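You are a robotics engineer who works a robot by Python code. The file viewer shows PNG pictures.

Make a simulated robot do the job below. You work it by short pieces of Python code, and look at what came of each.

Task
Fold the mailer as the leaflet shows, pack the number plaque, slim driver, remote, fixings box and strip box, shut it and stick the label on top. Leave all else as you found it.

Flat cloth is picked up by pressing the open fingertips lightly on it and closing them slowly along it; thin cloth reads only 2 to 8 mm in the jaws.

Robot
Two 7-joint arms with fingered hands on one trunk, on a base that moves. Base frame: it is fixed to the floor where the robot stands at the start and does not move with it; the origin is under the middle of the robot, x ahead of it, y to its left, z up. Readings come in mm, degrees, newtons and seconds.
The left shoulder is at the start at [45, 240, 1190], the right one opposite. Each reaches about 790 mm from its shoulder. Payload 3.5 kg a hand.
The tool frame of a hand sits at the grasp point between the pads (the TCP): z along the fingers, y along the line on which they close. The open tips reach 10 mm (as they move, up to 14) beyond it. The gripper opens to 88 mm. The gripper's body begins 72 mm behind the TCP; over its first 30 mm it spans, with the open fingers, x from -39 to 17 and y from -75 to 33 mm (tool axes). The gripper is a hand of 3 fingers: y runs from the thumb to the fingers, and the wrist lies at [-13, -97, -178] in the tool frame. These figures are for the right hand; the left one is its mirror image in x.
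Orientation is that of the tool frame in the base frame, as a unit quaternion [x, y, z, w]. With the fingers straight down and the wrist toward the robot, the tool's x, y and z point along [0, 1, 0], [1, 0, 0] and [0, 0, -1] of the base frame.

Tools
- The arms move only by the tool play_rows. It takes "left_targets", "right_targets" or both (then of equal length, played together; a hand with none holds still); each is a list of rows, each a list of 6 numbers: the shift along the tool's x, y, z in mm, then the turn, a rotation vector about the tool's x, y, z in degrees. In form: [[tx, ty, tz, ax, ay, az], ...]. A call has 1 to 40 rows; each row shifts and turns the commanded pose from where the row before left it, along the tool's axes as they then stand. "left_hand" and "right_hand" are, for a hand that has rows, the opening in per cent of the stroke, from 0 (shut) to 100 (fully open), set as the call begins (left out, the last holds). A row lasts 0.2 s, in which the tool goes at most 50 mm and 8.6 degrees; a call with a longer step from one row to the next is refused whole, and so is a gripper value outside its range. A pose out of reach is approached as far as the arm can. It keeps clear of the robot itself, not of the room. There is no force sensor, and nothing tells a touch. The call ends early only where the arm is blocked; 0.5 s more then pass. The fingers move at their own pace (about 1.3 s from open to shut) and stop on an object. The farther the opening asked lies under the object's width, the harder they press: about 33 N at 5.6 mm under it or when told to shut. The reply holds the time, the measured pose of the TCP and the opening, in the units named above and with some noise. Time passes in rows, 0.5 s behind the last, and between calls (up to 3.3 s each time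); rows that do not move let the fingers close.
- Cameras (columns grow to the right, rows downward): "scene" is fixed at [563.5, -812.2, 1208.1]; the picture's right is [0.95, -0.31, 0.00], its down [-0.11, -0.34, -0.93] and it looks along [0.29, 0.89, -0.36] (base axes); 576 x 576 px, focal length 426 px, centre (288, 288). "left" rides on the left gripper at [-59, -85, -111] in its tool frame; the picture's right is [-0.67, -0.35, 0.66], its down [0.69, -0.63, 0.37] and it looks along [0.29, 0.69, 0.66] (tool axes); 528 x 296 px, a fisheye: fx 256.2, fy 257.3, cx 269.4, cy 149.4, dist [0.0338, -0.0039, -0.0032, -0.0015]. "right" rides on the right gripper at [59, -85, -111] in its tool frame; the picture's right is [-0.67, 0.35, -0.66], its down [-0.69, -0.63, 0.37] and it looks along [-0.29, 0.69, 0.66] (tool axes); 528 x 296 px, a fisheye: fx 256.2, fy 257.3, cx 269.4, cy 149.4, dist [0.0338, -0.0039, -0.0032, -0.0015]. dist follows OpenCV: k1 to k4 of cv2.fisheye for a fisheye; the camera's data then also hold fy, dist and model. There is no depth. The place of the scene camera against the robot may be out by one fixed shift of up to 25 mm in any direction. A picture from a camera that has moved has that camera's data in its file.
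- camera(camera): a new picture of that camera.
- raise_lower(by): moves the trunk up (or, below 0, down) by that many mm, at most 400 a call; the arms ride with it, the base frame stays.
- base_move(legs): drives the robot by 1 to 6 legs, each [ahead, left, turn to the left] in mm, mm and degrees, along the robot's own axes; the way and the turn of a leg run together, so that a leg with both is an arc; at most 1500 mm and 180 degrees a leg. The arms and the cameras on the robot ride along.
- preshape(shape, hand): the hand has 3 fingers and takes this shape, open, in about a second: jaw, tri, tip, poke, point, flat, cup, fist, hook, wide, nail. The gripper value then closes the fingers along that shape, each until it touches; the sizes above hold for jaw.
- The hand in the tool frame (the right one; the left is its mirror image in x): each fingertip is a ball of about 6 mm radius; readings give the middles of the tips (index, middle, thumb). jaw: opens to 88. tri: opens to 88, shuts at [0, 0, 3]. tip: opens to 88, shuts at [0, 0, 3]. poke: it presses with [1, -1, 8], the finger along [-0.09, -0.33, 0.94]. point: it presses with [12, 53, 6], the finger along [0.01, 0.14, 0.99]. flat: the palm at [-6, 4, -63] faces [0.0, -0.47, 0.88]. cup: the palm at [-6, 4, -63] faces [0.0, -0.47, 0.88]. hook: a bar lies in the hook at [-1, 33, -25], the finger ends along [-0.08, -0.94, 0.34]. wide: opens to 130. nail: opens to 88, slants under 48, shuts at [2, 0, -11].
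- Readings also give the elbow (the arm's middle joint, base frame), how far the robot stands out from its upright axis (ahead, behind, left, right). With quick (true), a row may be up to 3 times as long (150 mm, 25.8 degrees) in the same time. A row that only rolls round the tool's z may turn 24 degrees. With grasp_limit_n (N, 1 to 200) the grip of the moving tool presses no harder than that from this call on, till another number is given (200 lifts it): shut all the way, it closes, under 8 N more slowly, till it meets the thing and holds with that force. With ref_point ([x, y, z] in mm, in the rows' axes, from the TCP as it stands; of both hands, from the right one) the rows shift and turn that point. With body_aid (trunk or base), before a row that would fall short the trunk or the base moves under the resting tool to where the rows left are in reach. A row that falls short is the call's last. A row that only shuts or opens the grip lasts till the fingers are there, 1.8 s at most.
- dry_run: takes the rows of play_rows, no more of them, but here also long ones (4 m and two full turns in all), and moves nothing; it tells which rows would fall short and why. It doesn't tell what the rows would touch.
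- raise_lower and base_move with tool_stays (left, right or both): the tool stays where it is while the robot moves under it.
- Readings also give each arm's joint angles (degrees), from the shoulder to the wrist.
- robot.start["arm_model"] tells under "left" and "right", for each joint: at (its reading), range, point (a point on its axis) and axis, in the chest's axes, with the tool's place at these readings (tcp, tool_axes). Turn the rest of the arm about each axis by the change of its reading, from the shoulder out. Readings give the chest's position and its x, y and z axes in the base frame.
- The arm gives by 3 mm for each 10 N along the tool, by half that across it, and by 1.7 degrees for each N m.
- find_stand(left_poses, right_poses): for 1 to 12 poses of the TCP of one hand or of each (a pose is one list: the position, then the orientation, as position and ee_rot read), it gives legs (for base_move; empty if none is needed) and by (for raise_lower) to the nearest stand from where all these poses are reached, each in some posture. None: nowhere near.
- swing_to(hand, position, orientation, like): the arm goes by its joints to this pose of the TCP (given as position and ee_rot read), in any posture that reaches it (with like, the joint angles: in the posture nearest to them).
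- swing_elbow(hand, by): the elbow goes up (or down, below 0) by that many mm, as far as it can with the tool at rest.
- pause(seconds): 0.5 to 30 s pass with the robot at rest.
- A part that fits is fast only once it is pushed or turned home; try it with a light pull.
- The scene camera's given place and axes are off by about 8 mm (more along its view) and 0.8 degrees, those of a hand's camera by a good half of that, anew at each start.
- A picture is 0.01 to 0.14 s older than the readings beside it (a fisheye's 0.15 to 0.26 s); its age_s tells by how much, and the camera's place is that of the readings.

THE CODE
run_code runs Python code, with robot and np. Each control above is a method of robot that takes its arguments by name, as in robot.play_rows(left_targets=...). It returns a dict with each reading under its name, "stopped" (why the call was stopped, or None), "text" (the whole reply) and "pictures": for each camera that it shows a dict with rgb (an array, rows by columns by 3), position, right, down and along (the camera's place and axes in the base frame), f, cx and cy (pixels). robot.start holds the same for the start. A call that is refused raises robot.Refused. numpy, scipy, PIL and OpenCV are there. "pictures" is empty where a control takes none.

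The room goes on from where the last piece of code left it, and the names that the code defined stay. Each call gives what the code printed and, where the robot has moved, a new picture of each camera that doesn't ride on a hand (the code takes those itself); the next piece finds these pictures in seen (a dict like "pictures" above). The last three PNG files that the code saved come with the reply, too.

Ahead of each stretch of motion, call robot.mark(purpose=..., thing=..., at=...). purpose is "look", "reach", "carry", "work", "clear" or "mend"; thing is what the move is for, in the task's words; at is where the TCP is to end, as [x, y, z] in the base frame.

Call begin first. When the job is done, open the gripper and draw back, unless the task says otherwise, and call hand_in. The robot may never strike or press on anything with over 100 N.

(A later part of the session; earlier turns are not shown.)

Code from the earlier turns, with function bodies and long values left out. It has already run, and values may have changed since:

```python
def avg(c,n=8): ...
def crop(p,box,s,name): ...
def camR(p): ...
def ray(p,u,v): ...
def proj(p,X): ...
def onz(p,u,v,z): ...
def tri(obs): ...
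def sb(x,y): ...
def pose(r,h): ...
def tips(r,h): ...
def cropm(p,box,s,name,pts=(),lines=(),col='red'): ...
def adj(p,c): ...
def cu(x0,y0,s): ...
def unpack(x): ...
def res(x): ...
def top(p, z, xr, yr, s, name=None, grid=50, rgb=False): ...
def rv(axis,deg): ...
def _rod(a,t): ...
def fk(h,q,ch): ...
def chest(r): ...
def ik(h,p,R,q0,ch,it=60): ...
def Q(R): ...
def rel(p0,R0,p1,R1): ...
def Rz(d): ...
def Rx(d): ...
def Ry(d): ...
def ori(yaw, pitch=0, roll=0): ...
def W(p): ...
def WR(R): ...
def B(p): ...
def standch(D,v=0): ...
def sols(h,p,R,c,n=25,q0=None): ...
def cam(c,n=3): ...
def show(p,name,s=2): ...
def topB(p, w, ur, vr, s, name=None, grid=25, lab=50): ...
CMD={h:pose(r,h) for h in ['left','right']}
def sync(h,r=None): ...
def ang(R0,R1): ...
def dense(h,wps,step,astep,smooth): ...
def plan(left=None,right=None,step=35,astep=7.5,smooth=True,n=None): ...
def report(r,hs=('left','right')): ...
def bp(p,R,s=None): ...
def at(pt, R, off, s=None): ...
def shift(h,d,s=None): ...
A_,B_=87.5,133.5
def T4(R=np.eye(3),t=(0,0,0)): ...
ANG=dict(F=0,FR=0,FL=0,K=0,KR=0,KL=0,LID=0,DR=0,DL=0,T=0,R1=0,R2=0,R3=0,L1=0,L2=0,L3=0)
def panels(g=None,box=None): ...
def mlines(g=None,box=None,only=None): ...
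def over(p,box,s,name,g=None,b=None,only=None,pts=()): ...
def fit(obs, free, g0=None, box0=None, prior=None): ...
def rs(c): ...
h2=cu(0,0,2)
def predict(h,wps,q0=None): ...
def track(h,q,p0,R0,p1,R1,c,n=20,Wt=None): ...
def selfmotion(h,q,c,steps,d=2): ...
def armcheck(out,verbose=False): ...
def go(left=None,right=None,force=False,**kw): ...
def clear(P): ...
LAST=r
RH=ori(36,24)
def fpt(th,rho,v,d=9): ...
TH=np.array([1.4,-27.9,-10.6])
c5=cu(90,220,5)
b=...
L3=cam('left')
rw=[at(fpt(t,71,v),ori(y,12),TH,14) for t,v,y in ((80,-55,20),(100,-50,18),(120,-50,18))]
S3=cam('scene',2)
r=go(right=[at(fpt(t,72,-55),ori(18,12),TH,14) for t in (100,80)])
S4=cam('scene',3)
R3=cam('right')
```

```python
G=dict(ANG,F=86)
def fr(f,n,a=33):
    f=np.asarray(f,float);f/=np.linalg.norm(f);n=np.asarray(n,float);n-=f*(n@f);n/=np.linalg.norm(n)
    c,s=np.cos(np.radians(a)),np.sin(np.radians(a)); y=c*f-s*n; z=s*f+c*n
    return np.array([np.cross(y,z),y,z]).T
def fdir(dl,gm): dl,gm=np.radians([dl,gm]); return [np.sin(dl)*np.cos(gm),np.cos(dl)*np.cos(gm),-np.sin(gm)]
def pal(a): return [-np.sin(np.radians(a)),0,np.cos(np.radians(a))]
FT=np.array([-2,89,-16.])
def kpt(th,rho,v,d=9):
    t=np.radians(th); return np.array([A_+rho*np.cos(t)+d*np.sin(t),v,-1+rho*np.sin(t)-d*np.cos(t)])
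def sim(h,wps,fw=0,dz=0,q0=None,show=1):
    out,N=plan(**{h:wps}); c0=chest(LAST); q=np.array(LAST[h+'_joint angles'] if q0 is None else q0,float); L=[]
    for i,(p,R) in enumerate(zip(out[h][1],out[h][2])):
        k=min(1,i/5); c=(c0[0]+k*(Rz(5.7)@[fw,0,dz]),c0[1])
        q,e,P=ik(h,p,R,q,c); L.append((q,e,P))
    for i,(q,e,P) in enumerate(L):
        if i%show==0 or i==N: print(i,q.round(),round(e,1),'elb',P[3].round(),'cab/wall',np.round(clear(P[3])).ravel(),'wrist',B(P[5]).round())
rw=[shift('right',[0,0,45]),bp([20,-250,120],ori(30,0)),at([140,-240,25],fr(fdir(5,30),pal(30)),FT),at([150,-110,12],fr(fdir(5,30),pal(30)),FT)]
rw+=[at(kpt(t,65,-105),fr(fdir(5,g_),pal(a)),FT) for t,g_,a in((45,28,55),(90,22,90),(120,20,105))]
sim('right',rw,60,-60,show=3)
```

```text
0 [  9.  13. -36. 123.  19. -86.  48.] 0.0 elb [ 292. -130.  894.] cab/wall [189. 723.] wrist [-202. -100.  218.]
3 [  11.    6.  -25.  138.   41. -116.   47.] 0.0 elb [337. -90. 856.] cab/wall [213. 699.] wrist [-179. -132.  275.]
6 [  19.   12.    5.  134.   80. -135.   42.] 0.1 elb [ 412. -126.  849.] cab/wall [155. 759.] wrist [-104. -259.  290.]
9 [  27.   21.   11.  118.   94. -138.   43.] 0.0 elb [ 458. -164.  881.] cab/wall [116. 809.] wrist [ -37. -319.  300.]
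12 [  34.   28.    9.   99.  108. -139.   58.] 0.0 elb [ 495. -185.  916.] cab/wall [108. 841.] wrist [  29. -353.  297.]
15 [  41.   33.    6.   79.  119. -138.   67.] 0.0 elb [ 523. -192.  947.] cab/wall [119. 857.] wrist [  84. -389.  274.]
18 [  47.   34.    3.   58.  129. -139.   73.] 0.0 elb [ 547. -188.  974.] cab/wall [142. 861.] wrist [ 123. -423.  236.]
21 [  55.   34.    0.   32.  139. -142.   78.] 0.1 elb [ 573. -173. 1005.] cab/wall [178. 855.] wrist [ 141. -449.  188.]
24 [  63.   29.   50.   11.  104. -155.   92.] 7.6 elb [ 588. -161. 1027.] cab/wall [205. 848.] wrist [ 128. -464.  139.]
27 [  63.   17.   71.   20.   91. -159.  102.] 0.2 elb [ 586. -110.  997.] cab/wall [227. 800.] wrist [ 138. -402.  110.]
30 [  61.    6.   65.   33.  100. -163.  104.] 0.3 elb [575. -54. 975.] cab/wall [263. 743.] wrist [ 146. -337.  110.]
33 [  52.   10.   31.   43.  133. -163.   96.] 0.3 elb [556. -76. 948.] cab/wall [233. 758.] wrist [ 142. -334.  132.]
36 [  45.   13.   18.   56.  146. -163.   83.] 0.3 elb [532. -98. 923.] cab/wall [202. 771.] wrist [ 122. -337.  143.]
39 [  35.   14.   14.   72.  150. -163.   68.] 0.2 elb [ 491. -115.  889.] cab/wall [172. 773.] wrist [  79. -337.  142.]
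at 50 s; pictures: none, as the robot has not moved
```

```python
def survey(h,p,R,fw=0,dz=0,n=40,lf=0):
    c0=chest(LAST); c=(c0[0]+Rz(5.7)@[fw,lf,dz],c0[1]); S_=sols(h,p,R,c,n); seen_=[]
    for q,E in sorted(S_,key=lambda s:(np.sign(s[0][5]),s[1][1])):
        if E[2]>1080 or any(np.abs(q-s).max()<14 for s in seen_): continue
        seen_.append(q); print('  ',q,E,np.round(clear(E)).ravel())
for fw,dz in((60,0),(60,-60),(60,-120)):
  for dl,gm,a in((10,32,30),):
    print(fw,dz,dl,gm,a); survey('right',*at([150,-110,12],fr(fdir(dl,gm),pal(a)),FT),fw,dz)
print('a=70');survey('right',*at([150,-110,16],fr(fdir(10,32),pal(70)),FT),60,-60)
```

```text
60 0 10 32 30
   [  60.   31.  -81.   26. -159.  -97.   57.] [ 577. -133. 1049.] [224. 819.]
   [  53.   27.  -40.   26.  163. -103.   68.] [ 563. -127. 1025.] [209. 808.]
   [  51.   23.  -20.   26.  146. -108.   73.] [ 558. -119. 1016.] [209. 799.]
   [  50.   18.    1.   26.  129. -115.   77.] [ 556. -106. 1011.] [217. 786.]
   [  51.   15.   18.   26.  115. -121.   80.] [ 555.  -95. 1008.] [224. 776.]
   [  54.    9.   45.   26.   93. -130.   82.] [ 559.  -78. 1011.] [241. 761.]
   [  72.   11.  146.   26.  -12. -127.   59.] [ 591.  -65. 1061.] [285. 759.]
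   [  59.    6.   75.   26.   67. -136.   81.] [ 567.  -63. 1022.] [261. 749.]
   [  66.   31. -110.   27.  -10.   98.  171.] [ 587. -125. 1064.] [242. 814.]
60 -60 10 32 30
   [  64.   45.  -82.   50. -163.  -83.   57.] [ 578. -191. 1033.] [184. 874.]
   [ 50.  37. -42.  50. 163. -93.  76.] [ 551. -183.  976.] [149. 857.]
   [  72.   44. -103.   50. -143.  -84.   49.] [ 593. -179. 1061.] [214. 867.]
   [  44.   24.   -7.   49.  138. -111.   92.] [ 535. -140.  935.] [168. 812.]
   [  44.   16.   11.   49.  127. -124.   99.] [ 533. -109.  925.] [193. 782.]
   [  55.   -1.   59.   50.  107. -163.  118.] [549. -29. 944.] [272. 711.]
   [  86.    6.  146.   50.   -3. -142.   64.] [ 610.  -16. 1064.] [333. 719.]
   [  83.    3.  135.   50.   16. -152.   74.] [ 603.   -6. 1048.] [333. 707.]
   [  81.    1.  127.   50.   30. -159.   83.] [ 597.   -0. 1037.] [332. 699.]
   [  64.   45.  -83.   50.  -30.   83. -171.] [ 579. -191. 1035.] [185. 874.]
   [  52.   40.  -51.   50.  -63.   89. -161.] [ 557. -188.  988.] [153. 864.]
   [  49.   36.  -37.   50.  -78.   95. -158.] [ 548. -178.  968.] [148. 852.]
   [  46.   31.  -25.   50.  -92.  100. -158.] [ 542. -166.  953.] [152. 838.]
   [  44.   24.   -8.   49. -114.  111. -160.] [ 535. -141.  935.] [167. 812.]
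60 -120 10 32 30
   [  69.   52.  -83.   62. -163.  -78.   60.] [ 578. -218. 1014.] [164. 899.]
   [ 51.  44. -42.  62. 163. -88.  83.] [ 551. -210.  937.] [130. 883.]
   [  77.   52. -100.   62. -148.  -78.   52.] [ 590. -207. 1042.] [190. 893.]
   [ 46.  37. -25.  61. 151. -97.  93.] [ 541. -190.  907.] [134. 861.]
   [  89.   48. -126.   62. -122.  -84.   42.] [ 607. -175. 1079.] [236. 868.]
   [  43.   25.   -3.   61.  138. -114.  105.] [ 534. -147.  876.] [161. 818.]
   [  51.    2.   41.   62.  129. -163.  136.] [542. -43. 873.] [257. 722.]
   [  96.    5.  146.   62.    4. -154.   72.] [ 614.    8. 1053.] [351. 697.]
   [  66.   52.  -76.   62.  -34.   79. -160.] [ 573. -220. 1002.] [154. 900.]
   [  58.   49.  -59.   62.  -50.   82. -154.] [ 562. -220.  971.] [137. 896.]
   [  51.   44.  -41.   62.  -69.   88. -148.] [ 550. -210.  936.] [129. 883.]
   [  47.   39.  -29.   62.  -83.   95. -147.] [ 543. -196.  914.] [132. 867.]
   [  44.   31.  -13.   61. -103.  105. -147.] [ 536. -170.  889.] [145. 840.]
   [  44.   17.   10.   61. -136.  125. -156.] [ 533. -117.  866.] [186. 789.]
a=70
   [  57.   37.  -50.   43.  162. -102.   40.] [ 572. -168.  999.] [179. 850.]
   [  71.   42.  -93.   44. -163.  -92.   22.] [ 595. -167. 1052.] [217. 857.]
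   [  76.   41. -108.   44. -150.  -91.   17.] [ 603. -157. 1069.] [236. 850.]
   [  49.   22.   -5.   43.  132. -126.   58.] [ 555. -125.  954.] [192. 804.]
   [  50.   16.   11.   43.  122. -137.   64.] [ 554. -102.  947.] [210. 782.]
   [  55.    5.   45.   43.  108. -163.   77.] [560. -53. 953.] [255. 737.]
   [  85.    6.  140.   43.  -13. -139.   24.] [ 609.  -19. 1060.] [329. 721.]
   [  78.    1.  116.   44.   25. -156.   43.] [ 597.   -9. 1030.] [322. 708.]
   [ 59.  39. -60.  44. -71.  98. 156.] [ 577. -172. 1011.] [184. 855.]
   [ 67.  41. -83.  44. -47.  93. 151.] [ 590. -171. 1040.] [206. 859.]
   [  75.   41. -106.   44.  -25.   91.  143.] [ 602. -159. 1067.] [233. 851.]
   [  52.   31.  -30.   43. -104.  111.  157.] [ 563. -154.  976.] [177. 834.]
   [  50.   26.  -14.   43. -125.  120.  153.] [ 557. -137.  960.] [184. 816.]
   [ 76.   0. 109.  44.  72. 162.  86.] [ 592.   -8. 1020.] [318. 705.]
at 50 s; pictures: none, as the robot has not moved
```

```python
robot.mark(purpose='reach',thing='mailer back wall',at=W([60,-270,150]).tolist())
r=go(right=[shift('right',[-3,-5,50],25),bp([-20,-250,140],ori(10,0))],
     left=[shift('left',[0,0,60],25),bp([-20,40,125],ori(-35)),bp([-150,-20,135],ori(0,-8))],lh=55)
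r=robot.preshape(shape='flat',hand='right'); LAST=r
print(r['right_fingertips'],r['right_gripper_width'])
r=robot.base_move(legs=[[58,0,0]]); LAST=r; sync('left');sync('right'); report(r); print(r['robot x, y, heading'])
S4=cam('scene',4); R3=cam('right'); L3=cam('left')
over(S4,(90,130,400,385),4,'c.png',g=G,pts=tips(r,'right')); over(L3,(0,0,528,296),2,'a.png',g=G); over(R3,(0,0,528,296),2,'b.png',g=G,pts=tips(r,'right'))
```

```text
left B [-150.3  -19.4  135. ] err [-0.3  0.6  0. ] aerr 0.4 w 48.6 q [76, 22, -80, 124, 92, -132, 162] elb [506.0, 440.0, 1111.0]
   tipsB [[-119.9, -24.2, 127.5], [-121.2, -10.7, 127.9], [-181.6, -18.9, 137.0]]
right B [ -19.4 -250.3  139.7] err [ 0.6 -0.3 -0.3] aerr 0.4 w 43.8 q [20, 28, -1, 122, 67, -115, 49] elb [369.0, -204.0, 938.0]
   tipsB [[7.4, -245.4, 150.4], [-21.0, -258.5, 178.5], [-47.9, -255.4, 151.7]]
t 54.2 stopped None chest [184.9, 152.9, 1190.5]
[[8.7, 79.8, -19.1], [-8.7, 82.8, -8.8], [42.1, 42.3, -38.1]] 80.4
left B [-92.6 -22.7 134.4] err [0. 0. 0.] aerr 0.0 w 48.6 q [77, 22, -80, 124, 93, -132, 162] elb [562.0, 446.0, 1112.0]
   tipsB [[-62.3, -27.4, 126.8], [-63.6, -13.9, 127.3], [-123.9, -22.4, 136.4]]
right B [  37.6 -252.1  138.8] err [0. 0. 0.] aerr 0.0 w 0.1 q [20, 28, -1, 122, 67, -115, 49] elb [425.0, -195.0, 935.0]
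   tipsB [[116.0, -228.1, 159.2], [123.4, -246.3, 150.4], [77.9, -210.0, 177.4]]
t 56.7 stopped None chest [245.3, 157.8, 1191.0]
[241.7, 160.1, 5.3]
at 57 s; pictures: scene, c.png, a.png, b.png
```

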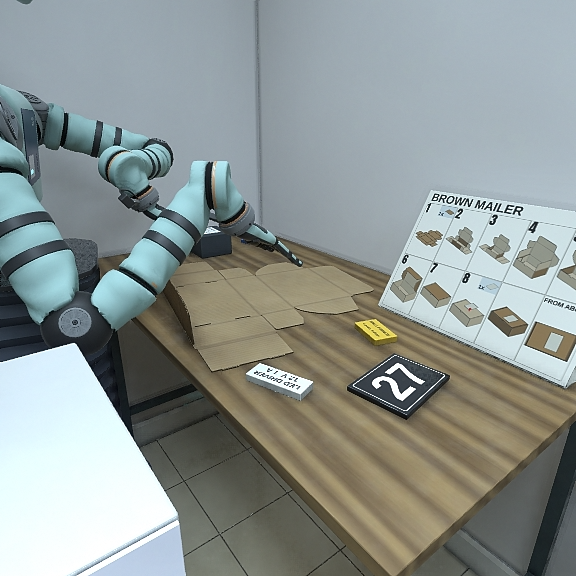

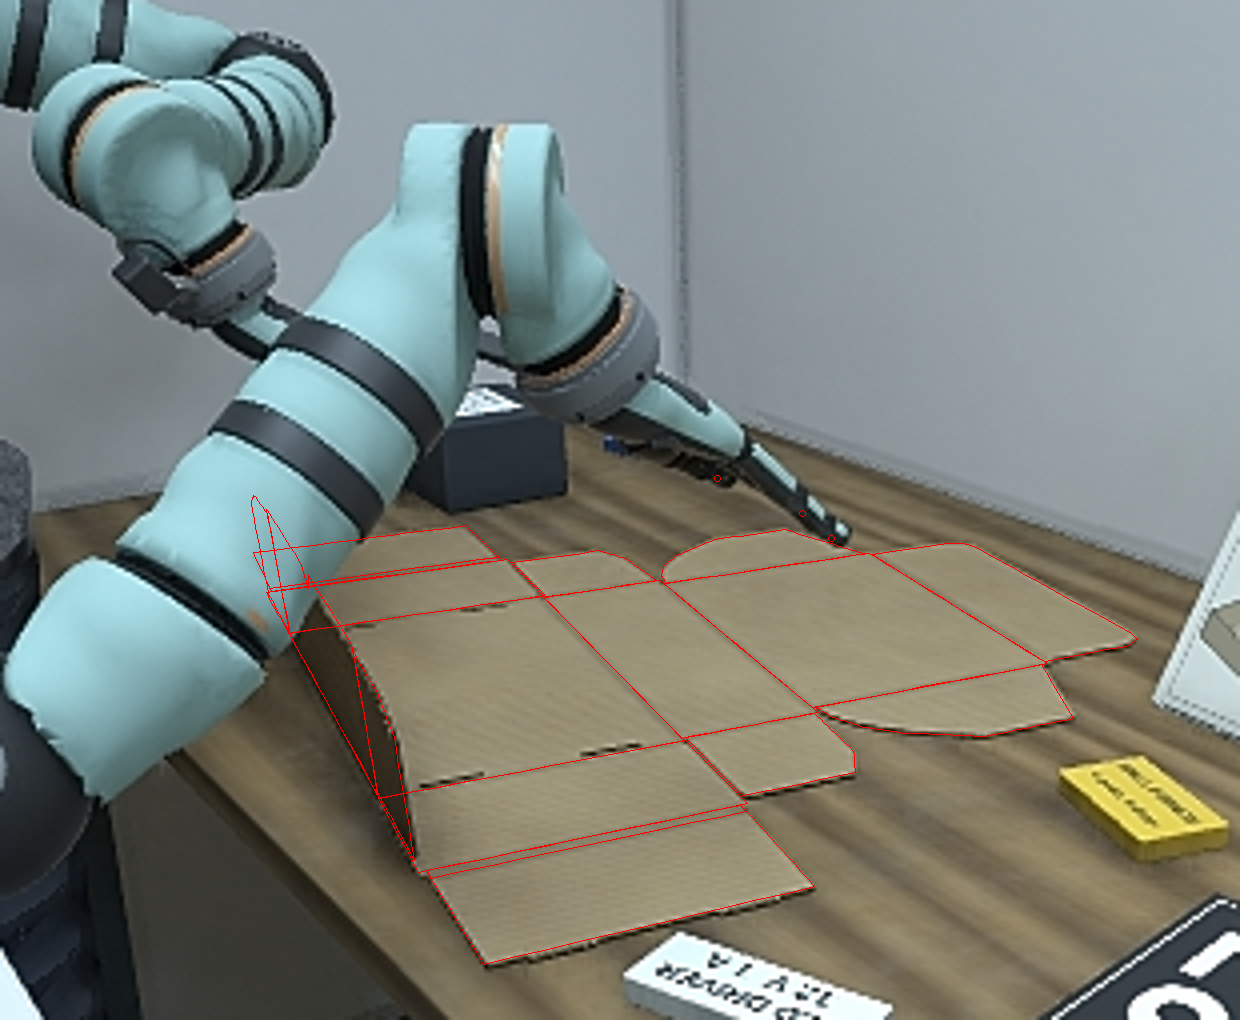

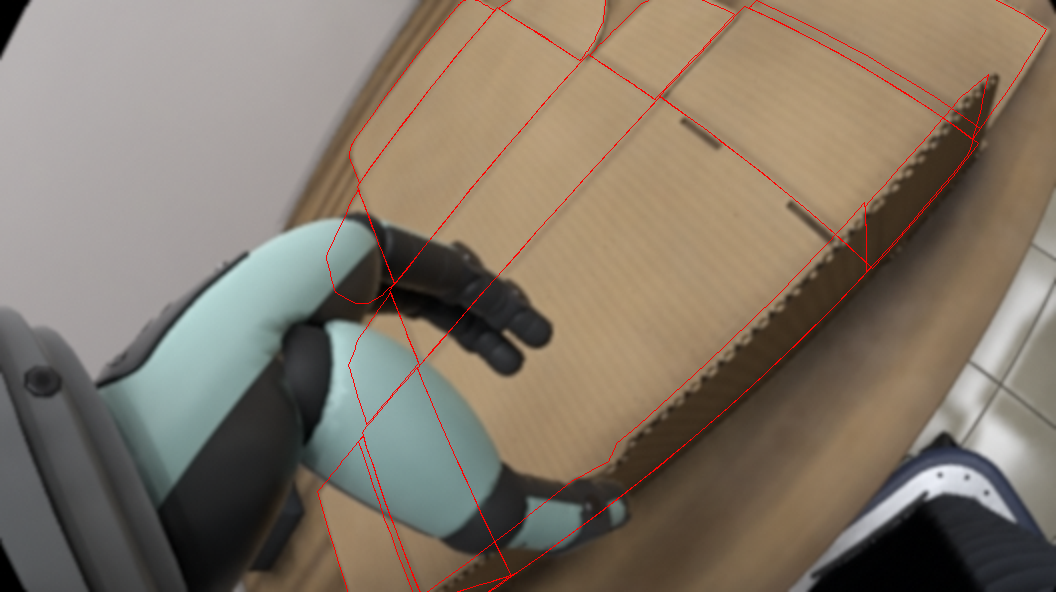

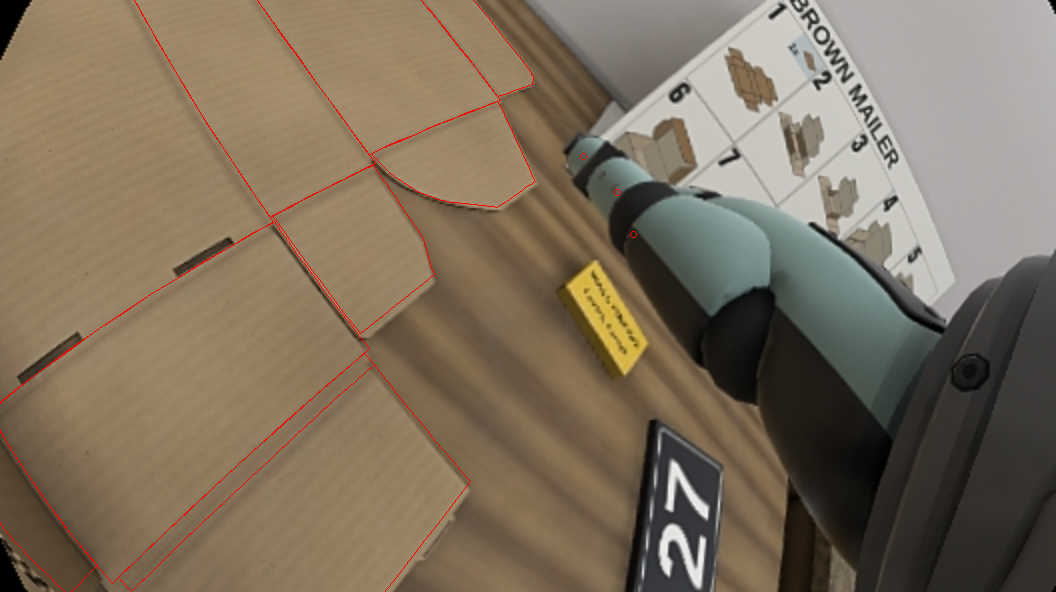

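```python
FT=np.array([0,81.3,-14.])
lw=[bp([-94,-35,64],ori(0,4)),bp([-119,-35,160],ori(0,8))]
sim('left',lw,show=2)
rw=[at([140,-260,110],fr(fdir(40,38),pal(95)),FT),at([118,-235,25],fr(fdir(12,38),pal(32)),FT),at([120,-110,9],fr(fdir(8,32),pal(28)),FT)]
sim('right',rw,show=3)
go(right=rw,dry=True)
```

```text
0 [  76.   22.  -80.  123.   92. -131.  161.] 0.0 elb [ 564.  445. 1109.] cab/wall [751. 268.] wrist [-163.  -11.  324.]
2 [  69.   17.  -90.  118.   74. -132.  163.] 0.0 elb [ 546.  428. 1060.] cab/wall [723. 278.] wrist [-191.  -20.  250.]
4 [  68.   15.  -92.  118.   72. -138.  169.] 0.0 elb [ 544.  417. 1054.] cab/wall [712. 287.] wrist [-209.  -23.  238.]
6 [  78.   13.  -92.  124.   90. -149.  171.] 50.7 elb [ 564.  399. 1097.] cab/wall [705. 311.] wrist [-227.  -23.  282.]
7 [ 123.    7. -108.  129.   91. -102.  171.] 62.1 elb [ 549.  298. 1313.] cab/wall [690. 402.] wrist [-238.  -22.  324.]
0 [  19.   27.   -1.  122.   66. -115.   49.] 0.0 elb [ 427. -196.  935.] cab/wall [ 84. 829.] wrist [ -55. -282.  317.]
3 [  24.   30.    7.  104.   91. -117.   48.] 0.0 elb [ 452. -208.  954.] cab/wall [ 72. 849.] wrist [  -1. -358.  308.]
6 [  30.   33.    8.   82.  111. -120.   47.] 0.0 elb [ 481. -211.  975.] cab/wall [ 83. 861.] wrist [  48. -419.  272.]
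9 [  35.   34.    5.   66.  121. -122.   57.] 0.0 elb [ 503. -209.  992.] cab/wall [103. 867.] wrist [  77. -442.  237.]
12 [  40.   34.    1.   51.  130. -125.   69.] 0.0 elb [ 520. -200. 1003.] cab/wall [125. 864.] wrist [  92. -451.  195.]
15 [  42.   32.   -2.   39.  138. -126.   81.] 0.0 elb [ 530. -186. 1005.] cab/wall [141. 853.] wrist [  92. -448.  150.]
18 [  41.   24.   -3.   40.  136. -118.   85.] 0.1 elb [ 527. -148.  984.] cab/wall [160. 817.] wrist [  97. -376.  113.]
19 [  41.   20.   -4.   41.  133. -114.   84.] 0.1 elb [ 525. -126.  976.] cab/wall [176. 795.] wrist [ 100. -333.  101.]
right: cab 72/312 wall 795/796 elbow zmin 935 wrist zmin 883 end elb [ 525. -126.  976.] q [  41.   20.   -4.   41.  133. -114.   84.] e 0.1
DRY 19 every row is in reach
right fingertips at the last pose, as now bent (base frame): [[798.0, 103.0, 795.0], [780.0, 107.0, 785.0], [816.0, 78.0, 829.0]]
at 57 s; pictures: scene
```

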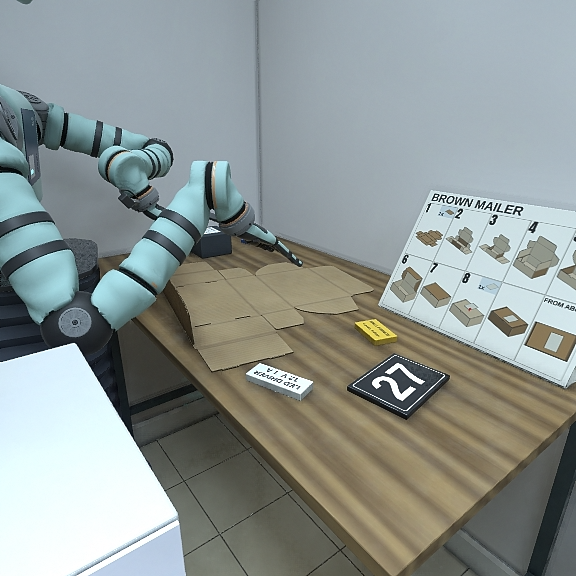

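```python
for v,yaw,pit in((40,0,0),(45,-10,0),(55,-10,-5)):
    print(v,yaw,pit); sim('left',[bp([-94,v,125],ori(yaw,pit)),bp([-94,v,64],ori(yaw,pit)),bp([-119,v,160],ori(yaw,pit))],show=3)
c=chest(LAST)
sm=selfmotion('right',LAST['right_joint angles'],c,12,-3)
for q,E in sm[1::2]: print(q.round(),E.round(),clear(E)[0].round())
sim('right',rw,q0=sm[7][0],show=3)
```

```text
40 0 0
0 [  76.   22.  -80.  123.   92. -131.  161.] 0.0 elb [ 564.  445. 1109.] cab/wall [751. 268.] wrist [-163.  -11.  324.]
3 [  72.   32.  -88.  135.   81. -136.  167.] 0.0 elb [ 547.  498. 1099.] cab/wall [798. 212.] wrist [-191.   53.  296.]
6 [  65.   30.  -91.  130.   67. -130.  161.] 0.1 elb [ 528.  501. 1062.] cab/wall [793. 203.] wrist [-193.   53.  247.]
9 [  96.   29.  -97.  142.   91. -124.  171.] 34.6 elb [ 578.  453. 1213.] cab/wall [790. 265.] wrist [-215.   53.  338.]
45 -10 0
0 [  76.   22.  -80.  123.   92. -131.  161.] 0.0 elb [ 564.  445. 1109.] cab/wall [751. 268.] wrist [-163.  -11.  324.]
3 [  66.   36.  -83.  138.   70. -127.  147.] 0.0 elb [ 528.  526. 1083.] cab/wall [821. 179.] wrist [-187.   74.  299.]
6 [  60.   35.  -89.  133.   56. -119.  142.] 0.1 elb [ 510.  529. 1053.] cab/wall [817. 171.] wrist [-189.   74.  246.]
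9 [  68.   33.  -79.  143.   89. -145.  162.] 11.7 elb [ 538.  510. 1089.] cab/wall [807. 198.] wrist [-205.   70.  334.]
55 -10 -5
0 [  76.   22.  -80.  123.   92. -131.  161.] 0.0 elb [ 564.  445. 1109.] cab/wall [751. 268.] wrist [-163.  -11.  324.]
3 [  66.   39.  -79.  138.   77. -125.  144.] 0.0 elb [ 524.  538. 1088.] cab/wall [832. 167.] wrist [-171.   79.  312.]
6 [  57.   38.  -84.  132.   59. -115.  134.] 0.0 elb [ 498.  542. 1048.] cab/wall [829. 154.] wrist [-172.   82.  250.]
9 [  62.   37.  -80.  140.   75. -129.  145.] 0.0 elb [ 515.  536. 1068.] cab/wall [827. 166.] wrist [-187.   82.  302.]
10 [  69.   37.  -76.  143.   90. -137.  155.] 9.5 elb [ 534.  526. 1099.] cab/wall [824. 182.] wrist [-190.   78.  343.]
[  20.   23.    1.  122.   66. -118.   47.] [ 426. -178.  927.] [101.]
[  20.   19.    4.  122.   65. -121.   44.] [ 424. -160.  920.] [120.]
[  20.   15.    6.  122.   64. -123.   42.] [ 424. -141.  914.] [139.]
[  20.   11.    9.  122.   62. -125.   39.] [ 423. -121.  911.] [158.]
[  21.    8.   11.  122.   61. -127.   37.] [ 423. -102.  908.] [178.]
[  22.    4.   14.  122.   59. -129.   34.] [424. -83. 907.] [197.]
0 [  20.   11.    8.  122.   62. -125.   39.] 0.0 elb [ 423. -121.  910.] cab/wall [158. 757.] wrist [ -55. -282.  317.]
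3 [  28.   15.   20.  104.   88. -136.   48.] 0.0 elb [ 462. -135.  931.] cab/wall [146. 783.] wrist [  -1. -358.  308.]
6 [  33.   21.   22.   83.  108. -139.   53.] 0.0 elb [ 491. -158.  957.] cab/wall [132. 814.] wrist [  48. -419.  272.]
9 [  37.   25.   20.   66.  116. -139.   65.] 0.0 elb [ 510. -170.  977.] cab/wall [132. 831.] wrist [  77. -441.  237.]
12 [  41.   27.   17.   51.  122. -138.   76.] 0.0 elb [ 525. -171.  991.] cab/wall [143. 838.] wrist [  92. -451.  195.]
15 [  43.   26.   16.   39.  128. -136.   88.] 0.0 elb [ 533. -165.  997.] cab/wall [154. 834.] wrist [  92. -448.  150.]
18 [  42.   18.   15.   40.  125. -129.   91.] 0.1 elb [ 526. -125.  977.] cab/wall [178. 795.] wrist [  97. -376.  113.]
19 [  42.   13.   14.   41.  121. -124.   90.] 0.1 elb [ 524. -102.  970.] cab/wall [196. 772.] wrist [ 100. -333.  101.]
at 57 s; pictures: none, as the robot has not moved
```

```python
def simq(h,wps,q0=None):
    out,N=plan(**{h:wps}); c=chest(LAST); q=np.array(LAST[h+'_joint angles'] if q0 is None else q0,float); L=[]
    for p,R in zip(out[h][1],out[h][2]):
        q,e,P=ik(h,p,R,q,c); L.append((q,e,P[3]))
    return L
for v in(-20,10):
  for yaw in(-12,-25):
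    for pit in(-10,-22):
        L=simq('left',[bp([-94,v,125],ori(yaw,pit)),bp([-94,v,64],ori(yaw,pit)),bp([-119,v,154],ori(yaw,pit))])
        print(v,yaw,pit,L[-1][0].round(),round(max(l[1] for l in L),1),L[-1][2].round())
```

```text
-20 -12 -10 [  73.   23.  -75.  130.   94. -134.  152.] 0.1 [ 557.  454. 1094.]
-20 -12 -22 [  73.   24.  -71.  123.  103. -127.  142.] 0.1 [ 558.  459. 1100.]
-20 -25 -10 [  69.   25.  -72.  131.   87. -127.  131.] 0.1 [ 547.  470. 1079.]
-20 -25 -22 [  71.   24.  -68.  123.  100. -124.  125.] 0.0 [ 553.  463. 1089.]
10 -12 -10 [  71.   29.  -74.  135.   93. -133.  151.] 0.1 [ 550.  485. 1095.]
10 -12 -22 [  71.   30.  -70.  128.  102. -126.  141.] 0.1 [ 550.  490. 1102.]
10 -25 -10 [  67.   31.  -71.  136.   86. -125.  129.] 0.1 [ 538.  501. 1081.]
10 -25 -22 [  69.   30.  -68.  128.  100. -123.  124.] 0.0 [ 545.  494. 1092.]
at 57 s; pictures: none, as the robot has not moved
```

```python
robot.mark(purpose='reach',thing='mailer front wall',at=W([-94,-20,62]).tolist())
r=robot.swing_elbow(hand='right',by=-22); LAST=r; report(r,['right'])
RL=ori(-12,-10)
rw=[at([140,-260,110],fr(fdir(40,38),pal(95)),FT),at([120,-240,30],fr(fdir(12,38),pal(32)),FT)]
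r=go(left=[bp([-94,-20,110],RL),bp([-94,-20,62],RL,15)],right=rw)
S4=cam('scene',3); R3=cam('right'); L3=cam('left')
over(S4,(90,130,400,385),4,'c.png',g=G,pts=tips(r,'right')); over(L3,(0,0,528,296),2,'a.png',g=G); over(R3,(0,0,528,296),2,'b.png',g=G,pts=tips(r,'right'))
```

```text
right B [  36.3 -252.6  139.6] err [-1.3 -0.5  0.8] aerr 0.1 w 0.1 q [20, 17, 5, 122, 64, -122, 43] elb [424.0, -148.0, 916.0]
   tipsB [[114.7, -228.8, 160.9], [122.3, -246.8, 152.5], [76.6, -210.6, 178.3]]
t 57.5 stopped None chest [243.1, 157.6, 1190.0]
left B [-94.2 -17.   62. ] err [-0.2  3.   0. ] aerr 0.3 w 48.6 q [63, 24, -82, 119, 69, -116, 134] elb [526.0, 471.0, 1044.0]
   tipsB [[-65.7, -27.7, 53.5], [-64.2, -14.2, 54.0], [-124.7, -10.3, 65.0]]
right B [  79.2 -253.3  101.7] err [-0.5  0.3  1. ] aerr 0.4 w 0.1 q [42, 30, 6, 39, 136, -131, 88] elb [529.0, -180.0, 999.0]
   tipsB [[130.4, -244.4, 34.9], [115.8, -241.2, 18.3], [142.2, -265.3, 73.8]]
t 61.9 stopped None chest [244.2, 156.3, 1190.4]
at 62 s; pictures: scene, c.png, a.png, b.png
```

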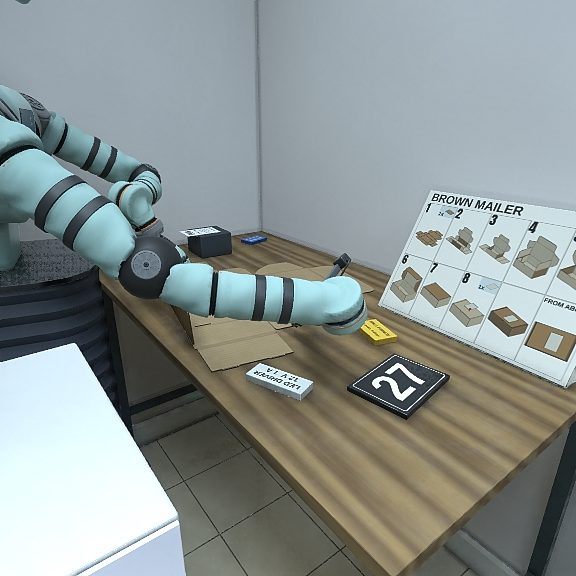

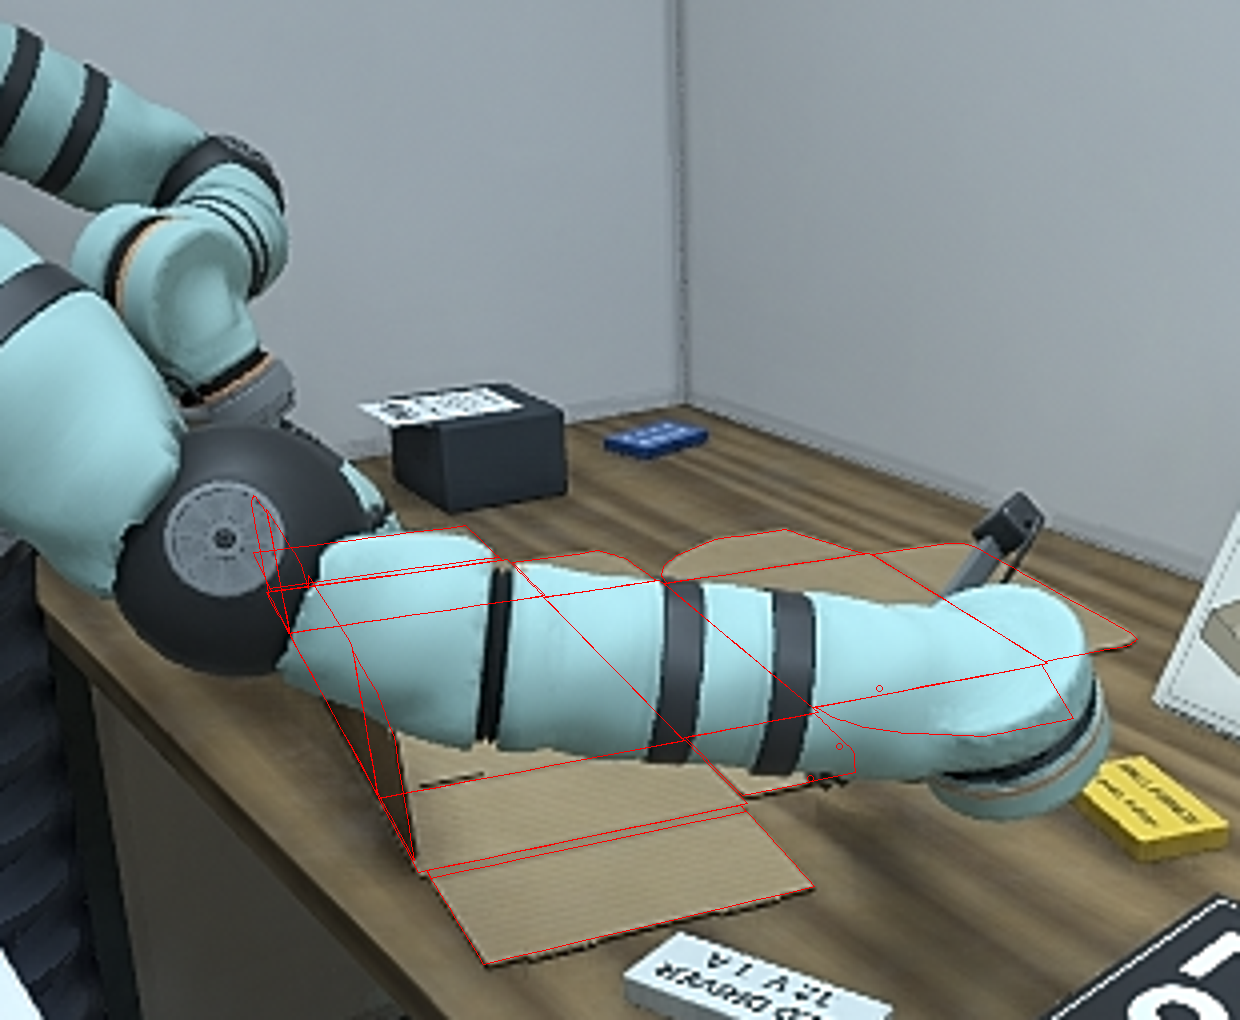

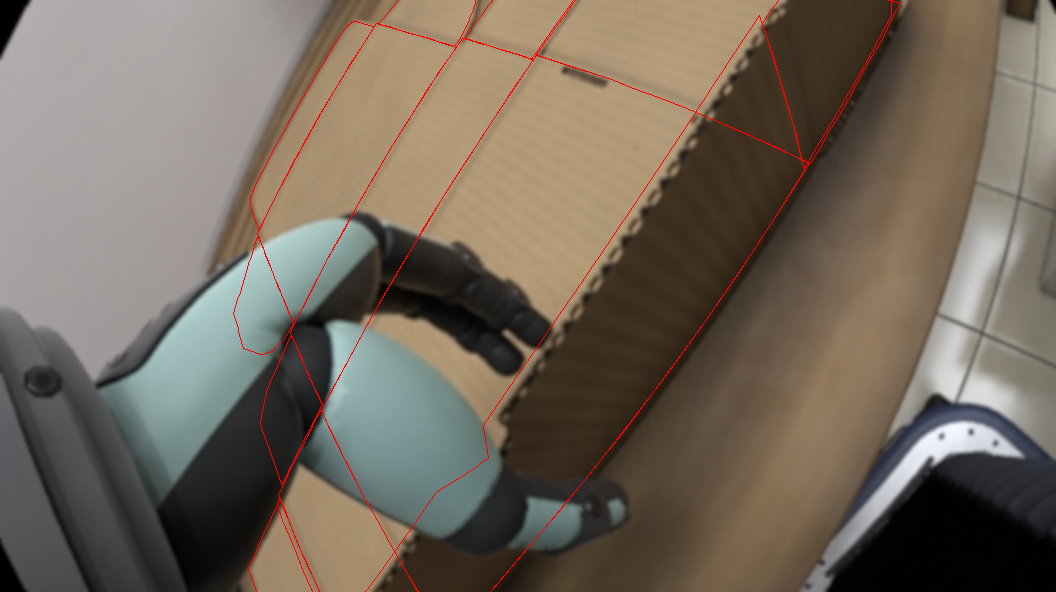

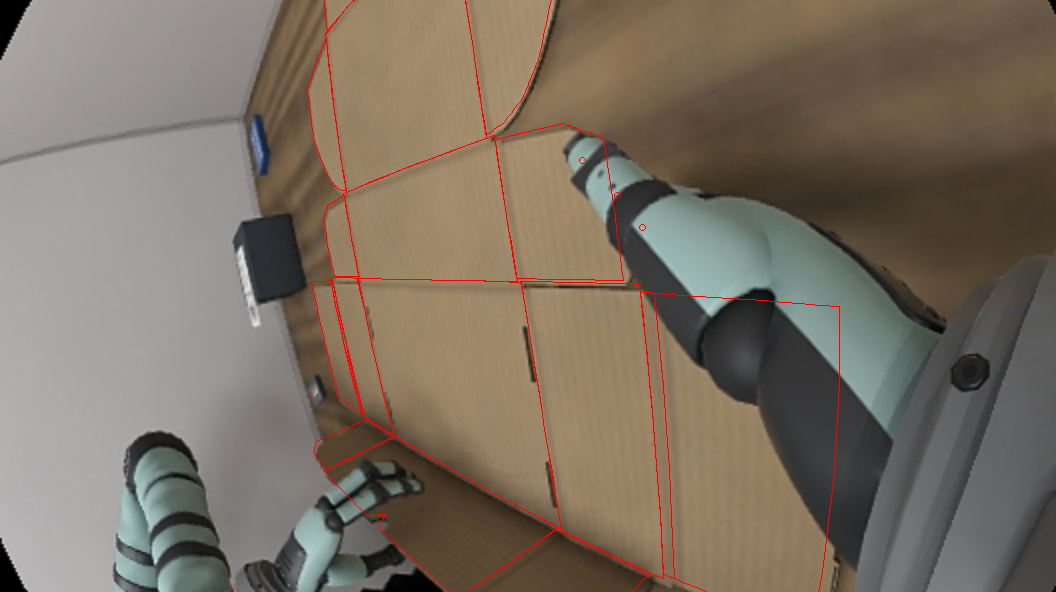

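```python
print(LAST['right_fingertips'])
robot.mark(purpose='work',thing='mailer back wall',at=W([-119,-20,152]).tolist())
r=robot.play_rows(left_targets=[[0]*6],left_hand=0,grasp_limit_n=12); LAST=r; report(r,['left'])
r=go(left=[bp([-100,-20,90],RL,15),bp([-119,-20,152],RL,20)])
S4=cam('scene',3); R3=cam('right'); L3=cam('left')
over(S4,(90,200,400,385),4,'c.png',g=G,pts=tips(r,'right')); show(R3,'b.png')
```

```text
[[9.8, 81.3, -21.5], [-10.0, 90.0, -15.8], [34.5, 46.9, -38.7]]
left B [-94.  -17.1  61.6] err [ 0.   2.9 -0.4] aerr 0.5 w 0.2 q [63, 24, -82, 119, 69, -116, 134] elb [526.0, 471.0, 1044.0]
   tipsB [[-93.4, -25.8, 57.1], [-91.3, -8.1, 59.4], [-103.1, -17.3, 59.8]]
t 64.4 stopped None chest [244.2, 156.4, 1190.4]
left B [-119.7  -19.7  150.2] err [-0.7  0.3 -1.8] aerr 0.3 w 0.2 q [76, 24, -78, 130, 93, -130, 152] elb [562.0, 456.0, 1109.0]
   tipsB [[-118.9, -23.2, 147.3], [-115.6, -10.8, 148.4], [-127.5, -18.0, 150.1]]
t 66.2 stopped None chest [244.4, 156.1, 1189.9]
at 66 s; pictures: scene, c.png, b.png
```

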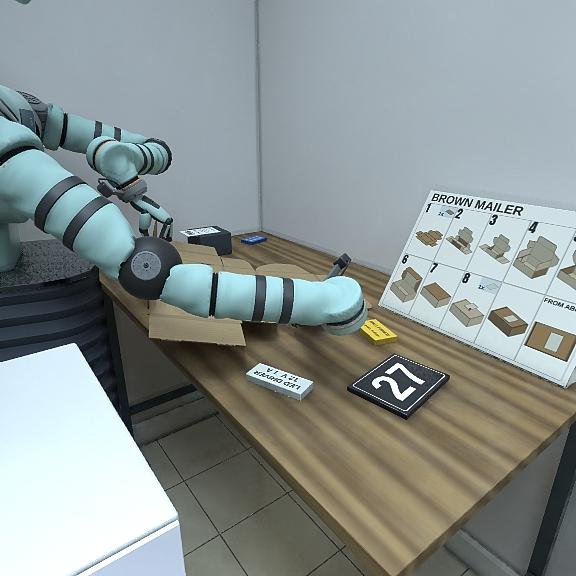

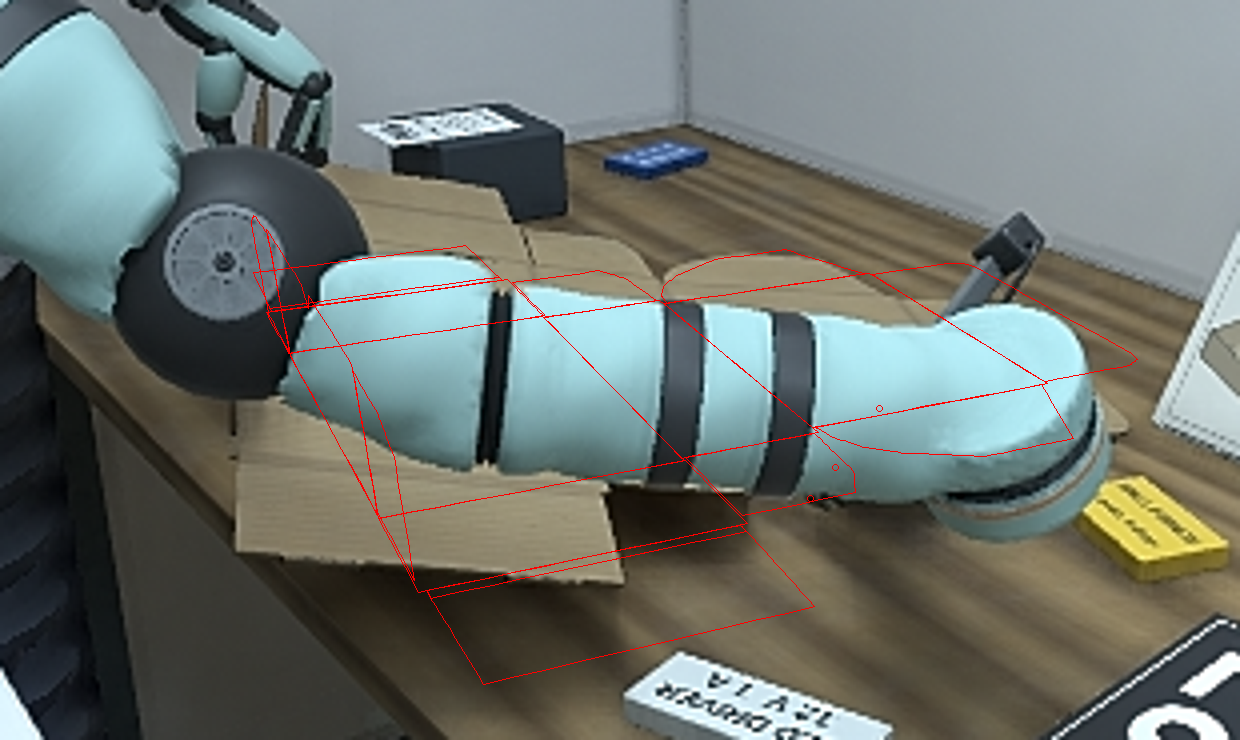

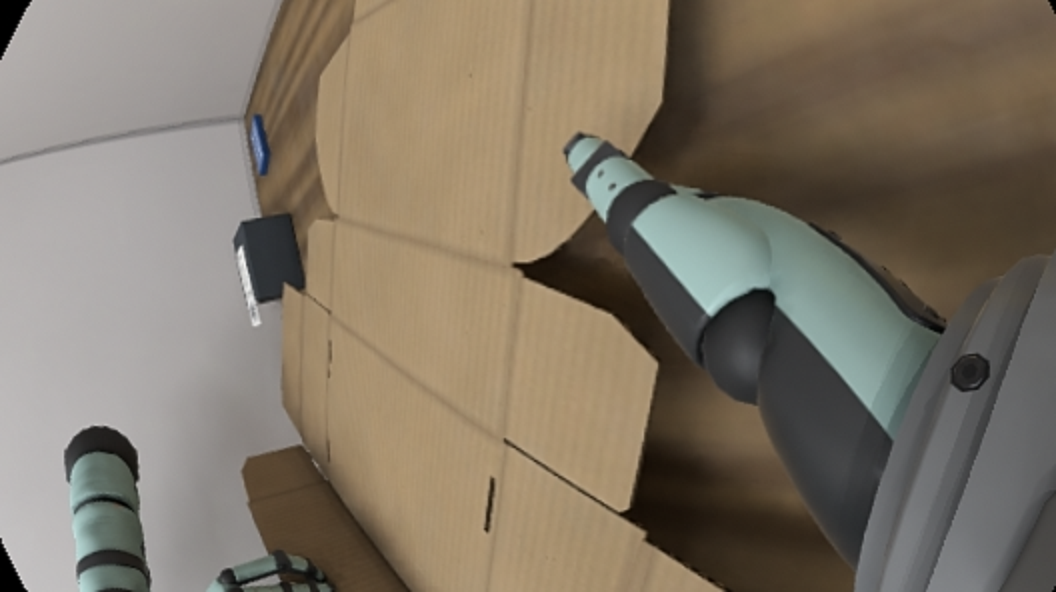

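```python
c4=cu(90,200,4)
obs=[(R3,'LID',(0,-122),*h2(514,264)),(R3,'base',(88,-131),*h2(505,440)),(R3,'KR',2,*h2(657,361)),(R3,'KR',1,*h2(630,511)),(R3,'KR',3,*h2(614,315)),(R3,'LID',(0,122),*h2(335,216)),(R3,'base',(88,131),*h2(330,311)),(R3,'DR',4,*h2(663,100)),(R3,'L3',1,*h2(285,285)),
(S4,'R3',1,*c4(237,549)),(S4,'R3',2,*c4(624,582)),(S4,'L3',1,*c4(501,188))]
g,b=fit(obs,['x','y','z','a','tp','tr','K','LID','R1','L1'],G)
Pn=panels(g,b)
for n in('K','KR','DR','R3','LID'): print(n,[B(x).round().tolist() for x in Pn[n][1]])
over(R3,(0,0,528,296),2,'b.png',g=g,b=b,pts=tips(LAST,'right'))
```

```text
res [-1.8, 1.2, 0.6, -0.5, 1.7, -0.9, -0.3, 1.7, -0.4, -2.1, 0.5, 0.4, -0.1, 0.6, -0.5, 1.8, -1.9, -2.8, -0.7, -0.1, 1.9, 0.5, -1.1, 2.2]
{'K': np.float64(3.2), 'LID': np.float64(3.4), 'R1': np.float64(-1.2), 'L1': np.float64(0.2)} [616.2 169.2 854.1] -3.44 {'tp': np.float64(13.1), 'tr': np.float64(-0.7)}
K [[18.0, -168.0, 54.0], [103.0, -184.0, 39.0], [152.0, 71.0, 36.0], [67.0, 87.0, 51.0]]
KR [[20.0, -168.0, 54.0], [5.0, -249.0, 55.0], [70.0, -262.0, 43.0], [87.0, -239.0, 40.0], [100.0, -184.0, 39.0]]
DR [[106.0, -177.0, 39.0], [106.0, -195.0, 38.0], [112.0, -217.0, 37.0], [125.0, -237.0, 36.0], [161.0, -268.0, 31.0], [220.0, -279.0, 25.0], [263.0, -207.0, 20.0]]
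R3 [[-165.0, -234.0, 92.0], [-180.0, -318.0, 91.0], [-23.0, -349.0, 54.0], [-4.0, -265.0, 54.0]]
LID [[104.0, -177.0, 39.0], [268.0, -208.0, 20.0], [314.0, 31.0, 17.0], [150.0, 63.0, 36.0]]
at 66 s; pictures: b.png
```

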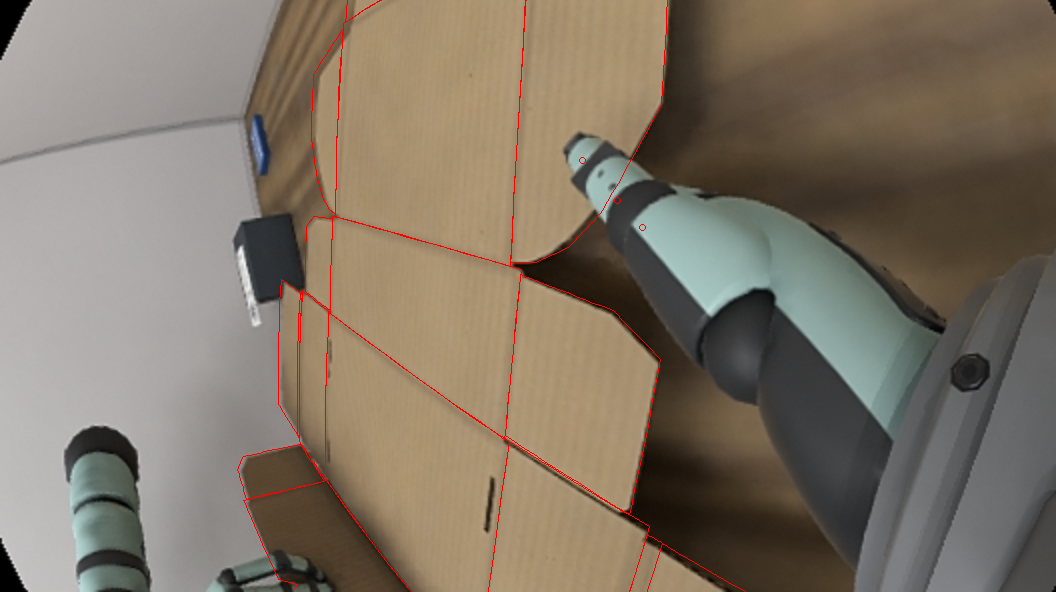

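```python
b_lift=b; g_lift=g
BOX=dict(o=np.array([611.2,169.5,782.]),a=-3.4)
FT=np.array([0,85.5,-18.6])
print(B(CMD['right'][0]+CMD['right'][1]@FT))
RI=fr(fdir(3,27),pal(42))
rw=[at([190,-196,17],fr(fdir(3,32),pal(38)),FT,12),at([157,-205,17],RI,FT,15),at([157,-112,17],RI,FT,20)]
go(right=rw,dry=True)
robot.mark(purpose='reach',thing='mailer back wall',at=rw[-1][0].tolist())
r=go(right=rw)
print(r['right_fingertips'])
S4=cam('scene',3); R3=cam('right'); L3=cam('left')
over(S4,(90,200,400,385),4,'c.png',g=g_lift,b=b_lift,pts=tips(r,'right')); over(R3,(0,0,528,296),2,'b.png',g=g_lift,b=b_lift,pts=tips(LAST,'right'))
```

```text
[ 208.19110779 -183.40000005   25.70815026]
right: cab 94/291 wall 800/920 elbow zmin 940 wrist zmin 879 end elb [ 473. -150.  940.] q [  30.   19.   10.   56.  135. -126.   84.] e 0.0
DRY 10 every row is in reach
right fingertips at the last pose, as now bent (base frame): [[766.0, 47.0, 809.0], [755.0, 50.0, 793.0], [779.0, 20.0, 844.0]]
['right: cab 94/291 wall 800/920 elbow zmin 940 wrist zmin 879 end elb [ 473. -150.  940.] q [  30.   19.   10.   56.  135. -126.   84.] e 0.0']
Traceback (most recent call last):
  File "code45", line 10, in <module>
    r=go(right=rw)
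  File "code28", line 19, in go
    if bad and not force and not kw.get('dry'): print(bad); raise RuntimeError('elbow clearance')
                                                            ^^^^^^^^^^^^^^^^^^^^^^^^^^^^^^^^^^^^^
RuntimeError: elbow clearance
at 66 s; pictures: scene
```

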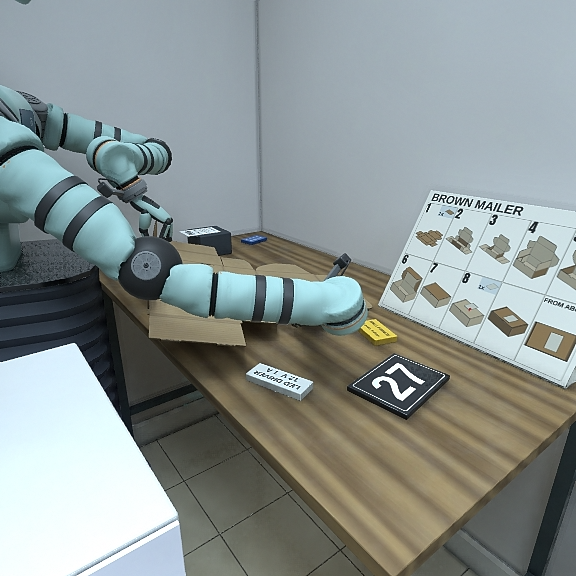

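```python
RI=fr(fdir(3,30),pal(42))
rw=[at([190,-196,17],fr(fdir(6,33),pal(38)),FT,12),at([157,-203,17],fr(fdir(6,31),pal(42)),FT,15),at([157,-112,17],RI,FT,20)]
r=go(right=rw,force=True)
print(r['right_fingertips'])
S4=cam('scene',3); R3=cam('right'); L3=cam('left')
over(S4,(90,200,400,385),4,'c.png',g=g_lift,b=b_lift,pts=tips(r,'right')); over(R3,(0,0,528,296),2,'b.png',g=g_lift,b=b_lift,pts=tips(LAST,'right'))
```

```text
right B [ 110.9 -138.3   87.3] err [0.9 3.4 2.7] aerr 0.3 w 80.8 q [29, 19, 10, 60, 132, -126, 86] elb [468.0, -146.0, 940.0]
   tipsB [[164.1, -109.2, 30.5], [151.3, -107.4, 10.7], [177.2, -133.0, 65.8]]
t 68.7 stopped None chest [243.2, 157.3, 1192.0]
[[10.9, 79.9, -20.2], [-10.0, 90.0, -15.8], [34.5, 46.9, -38.7]]
at 69 s; pictures: scene, c.png, b.png
```

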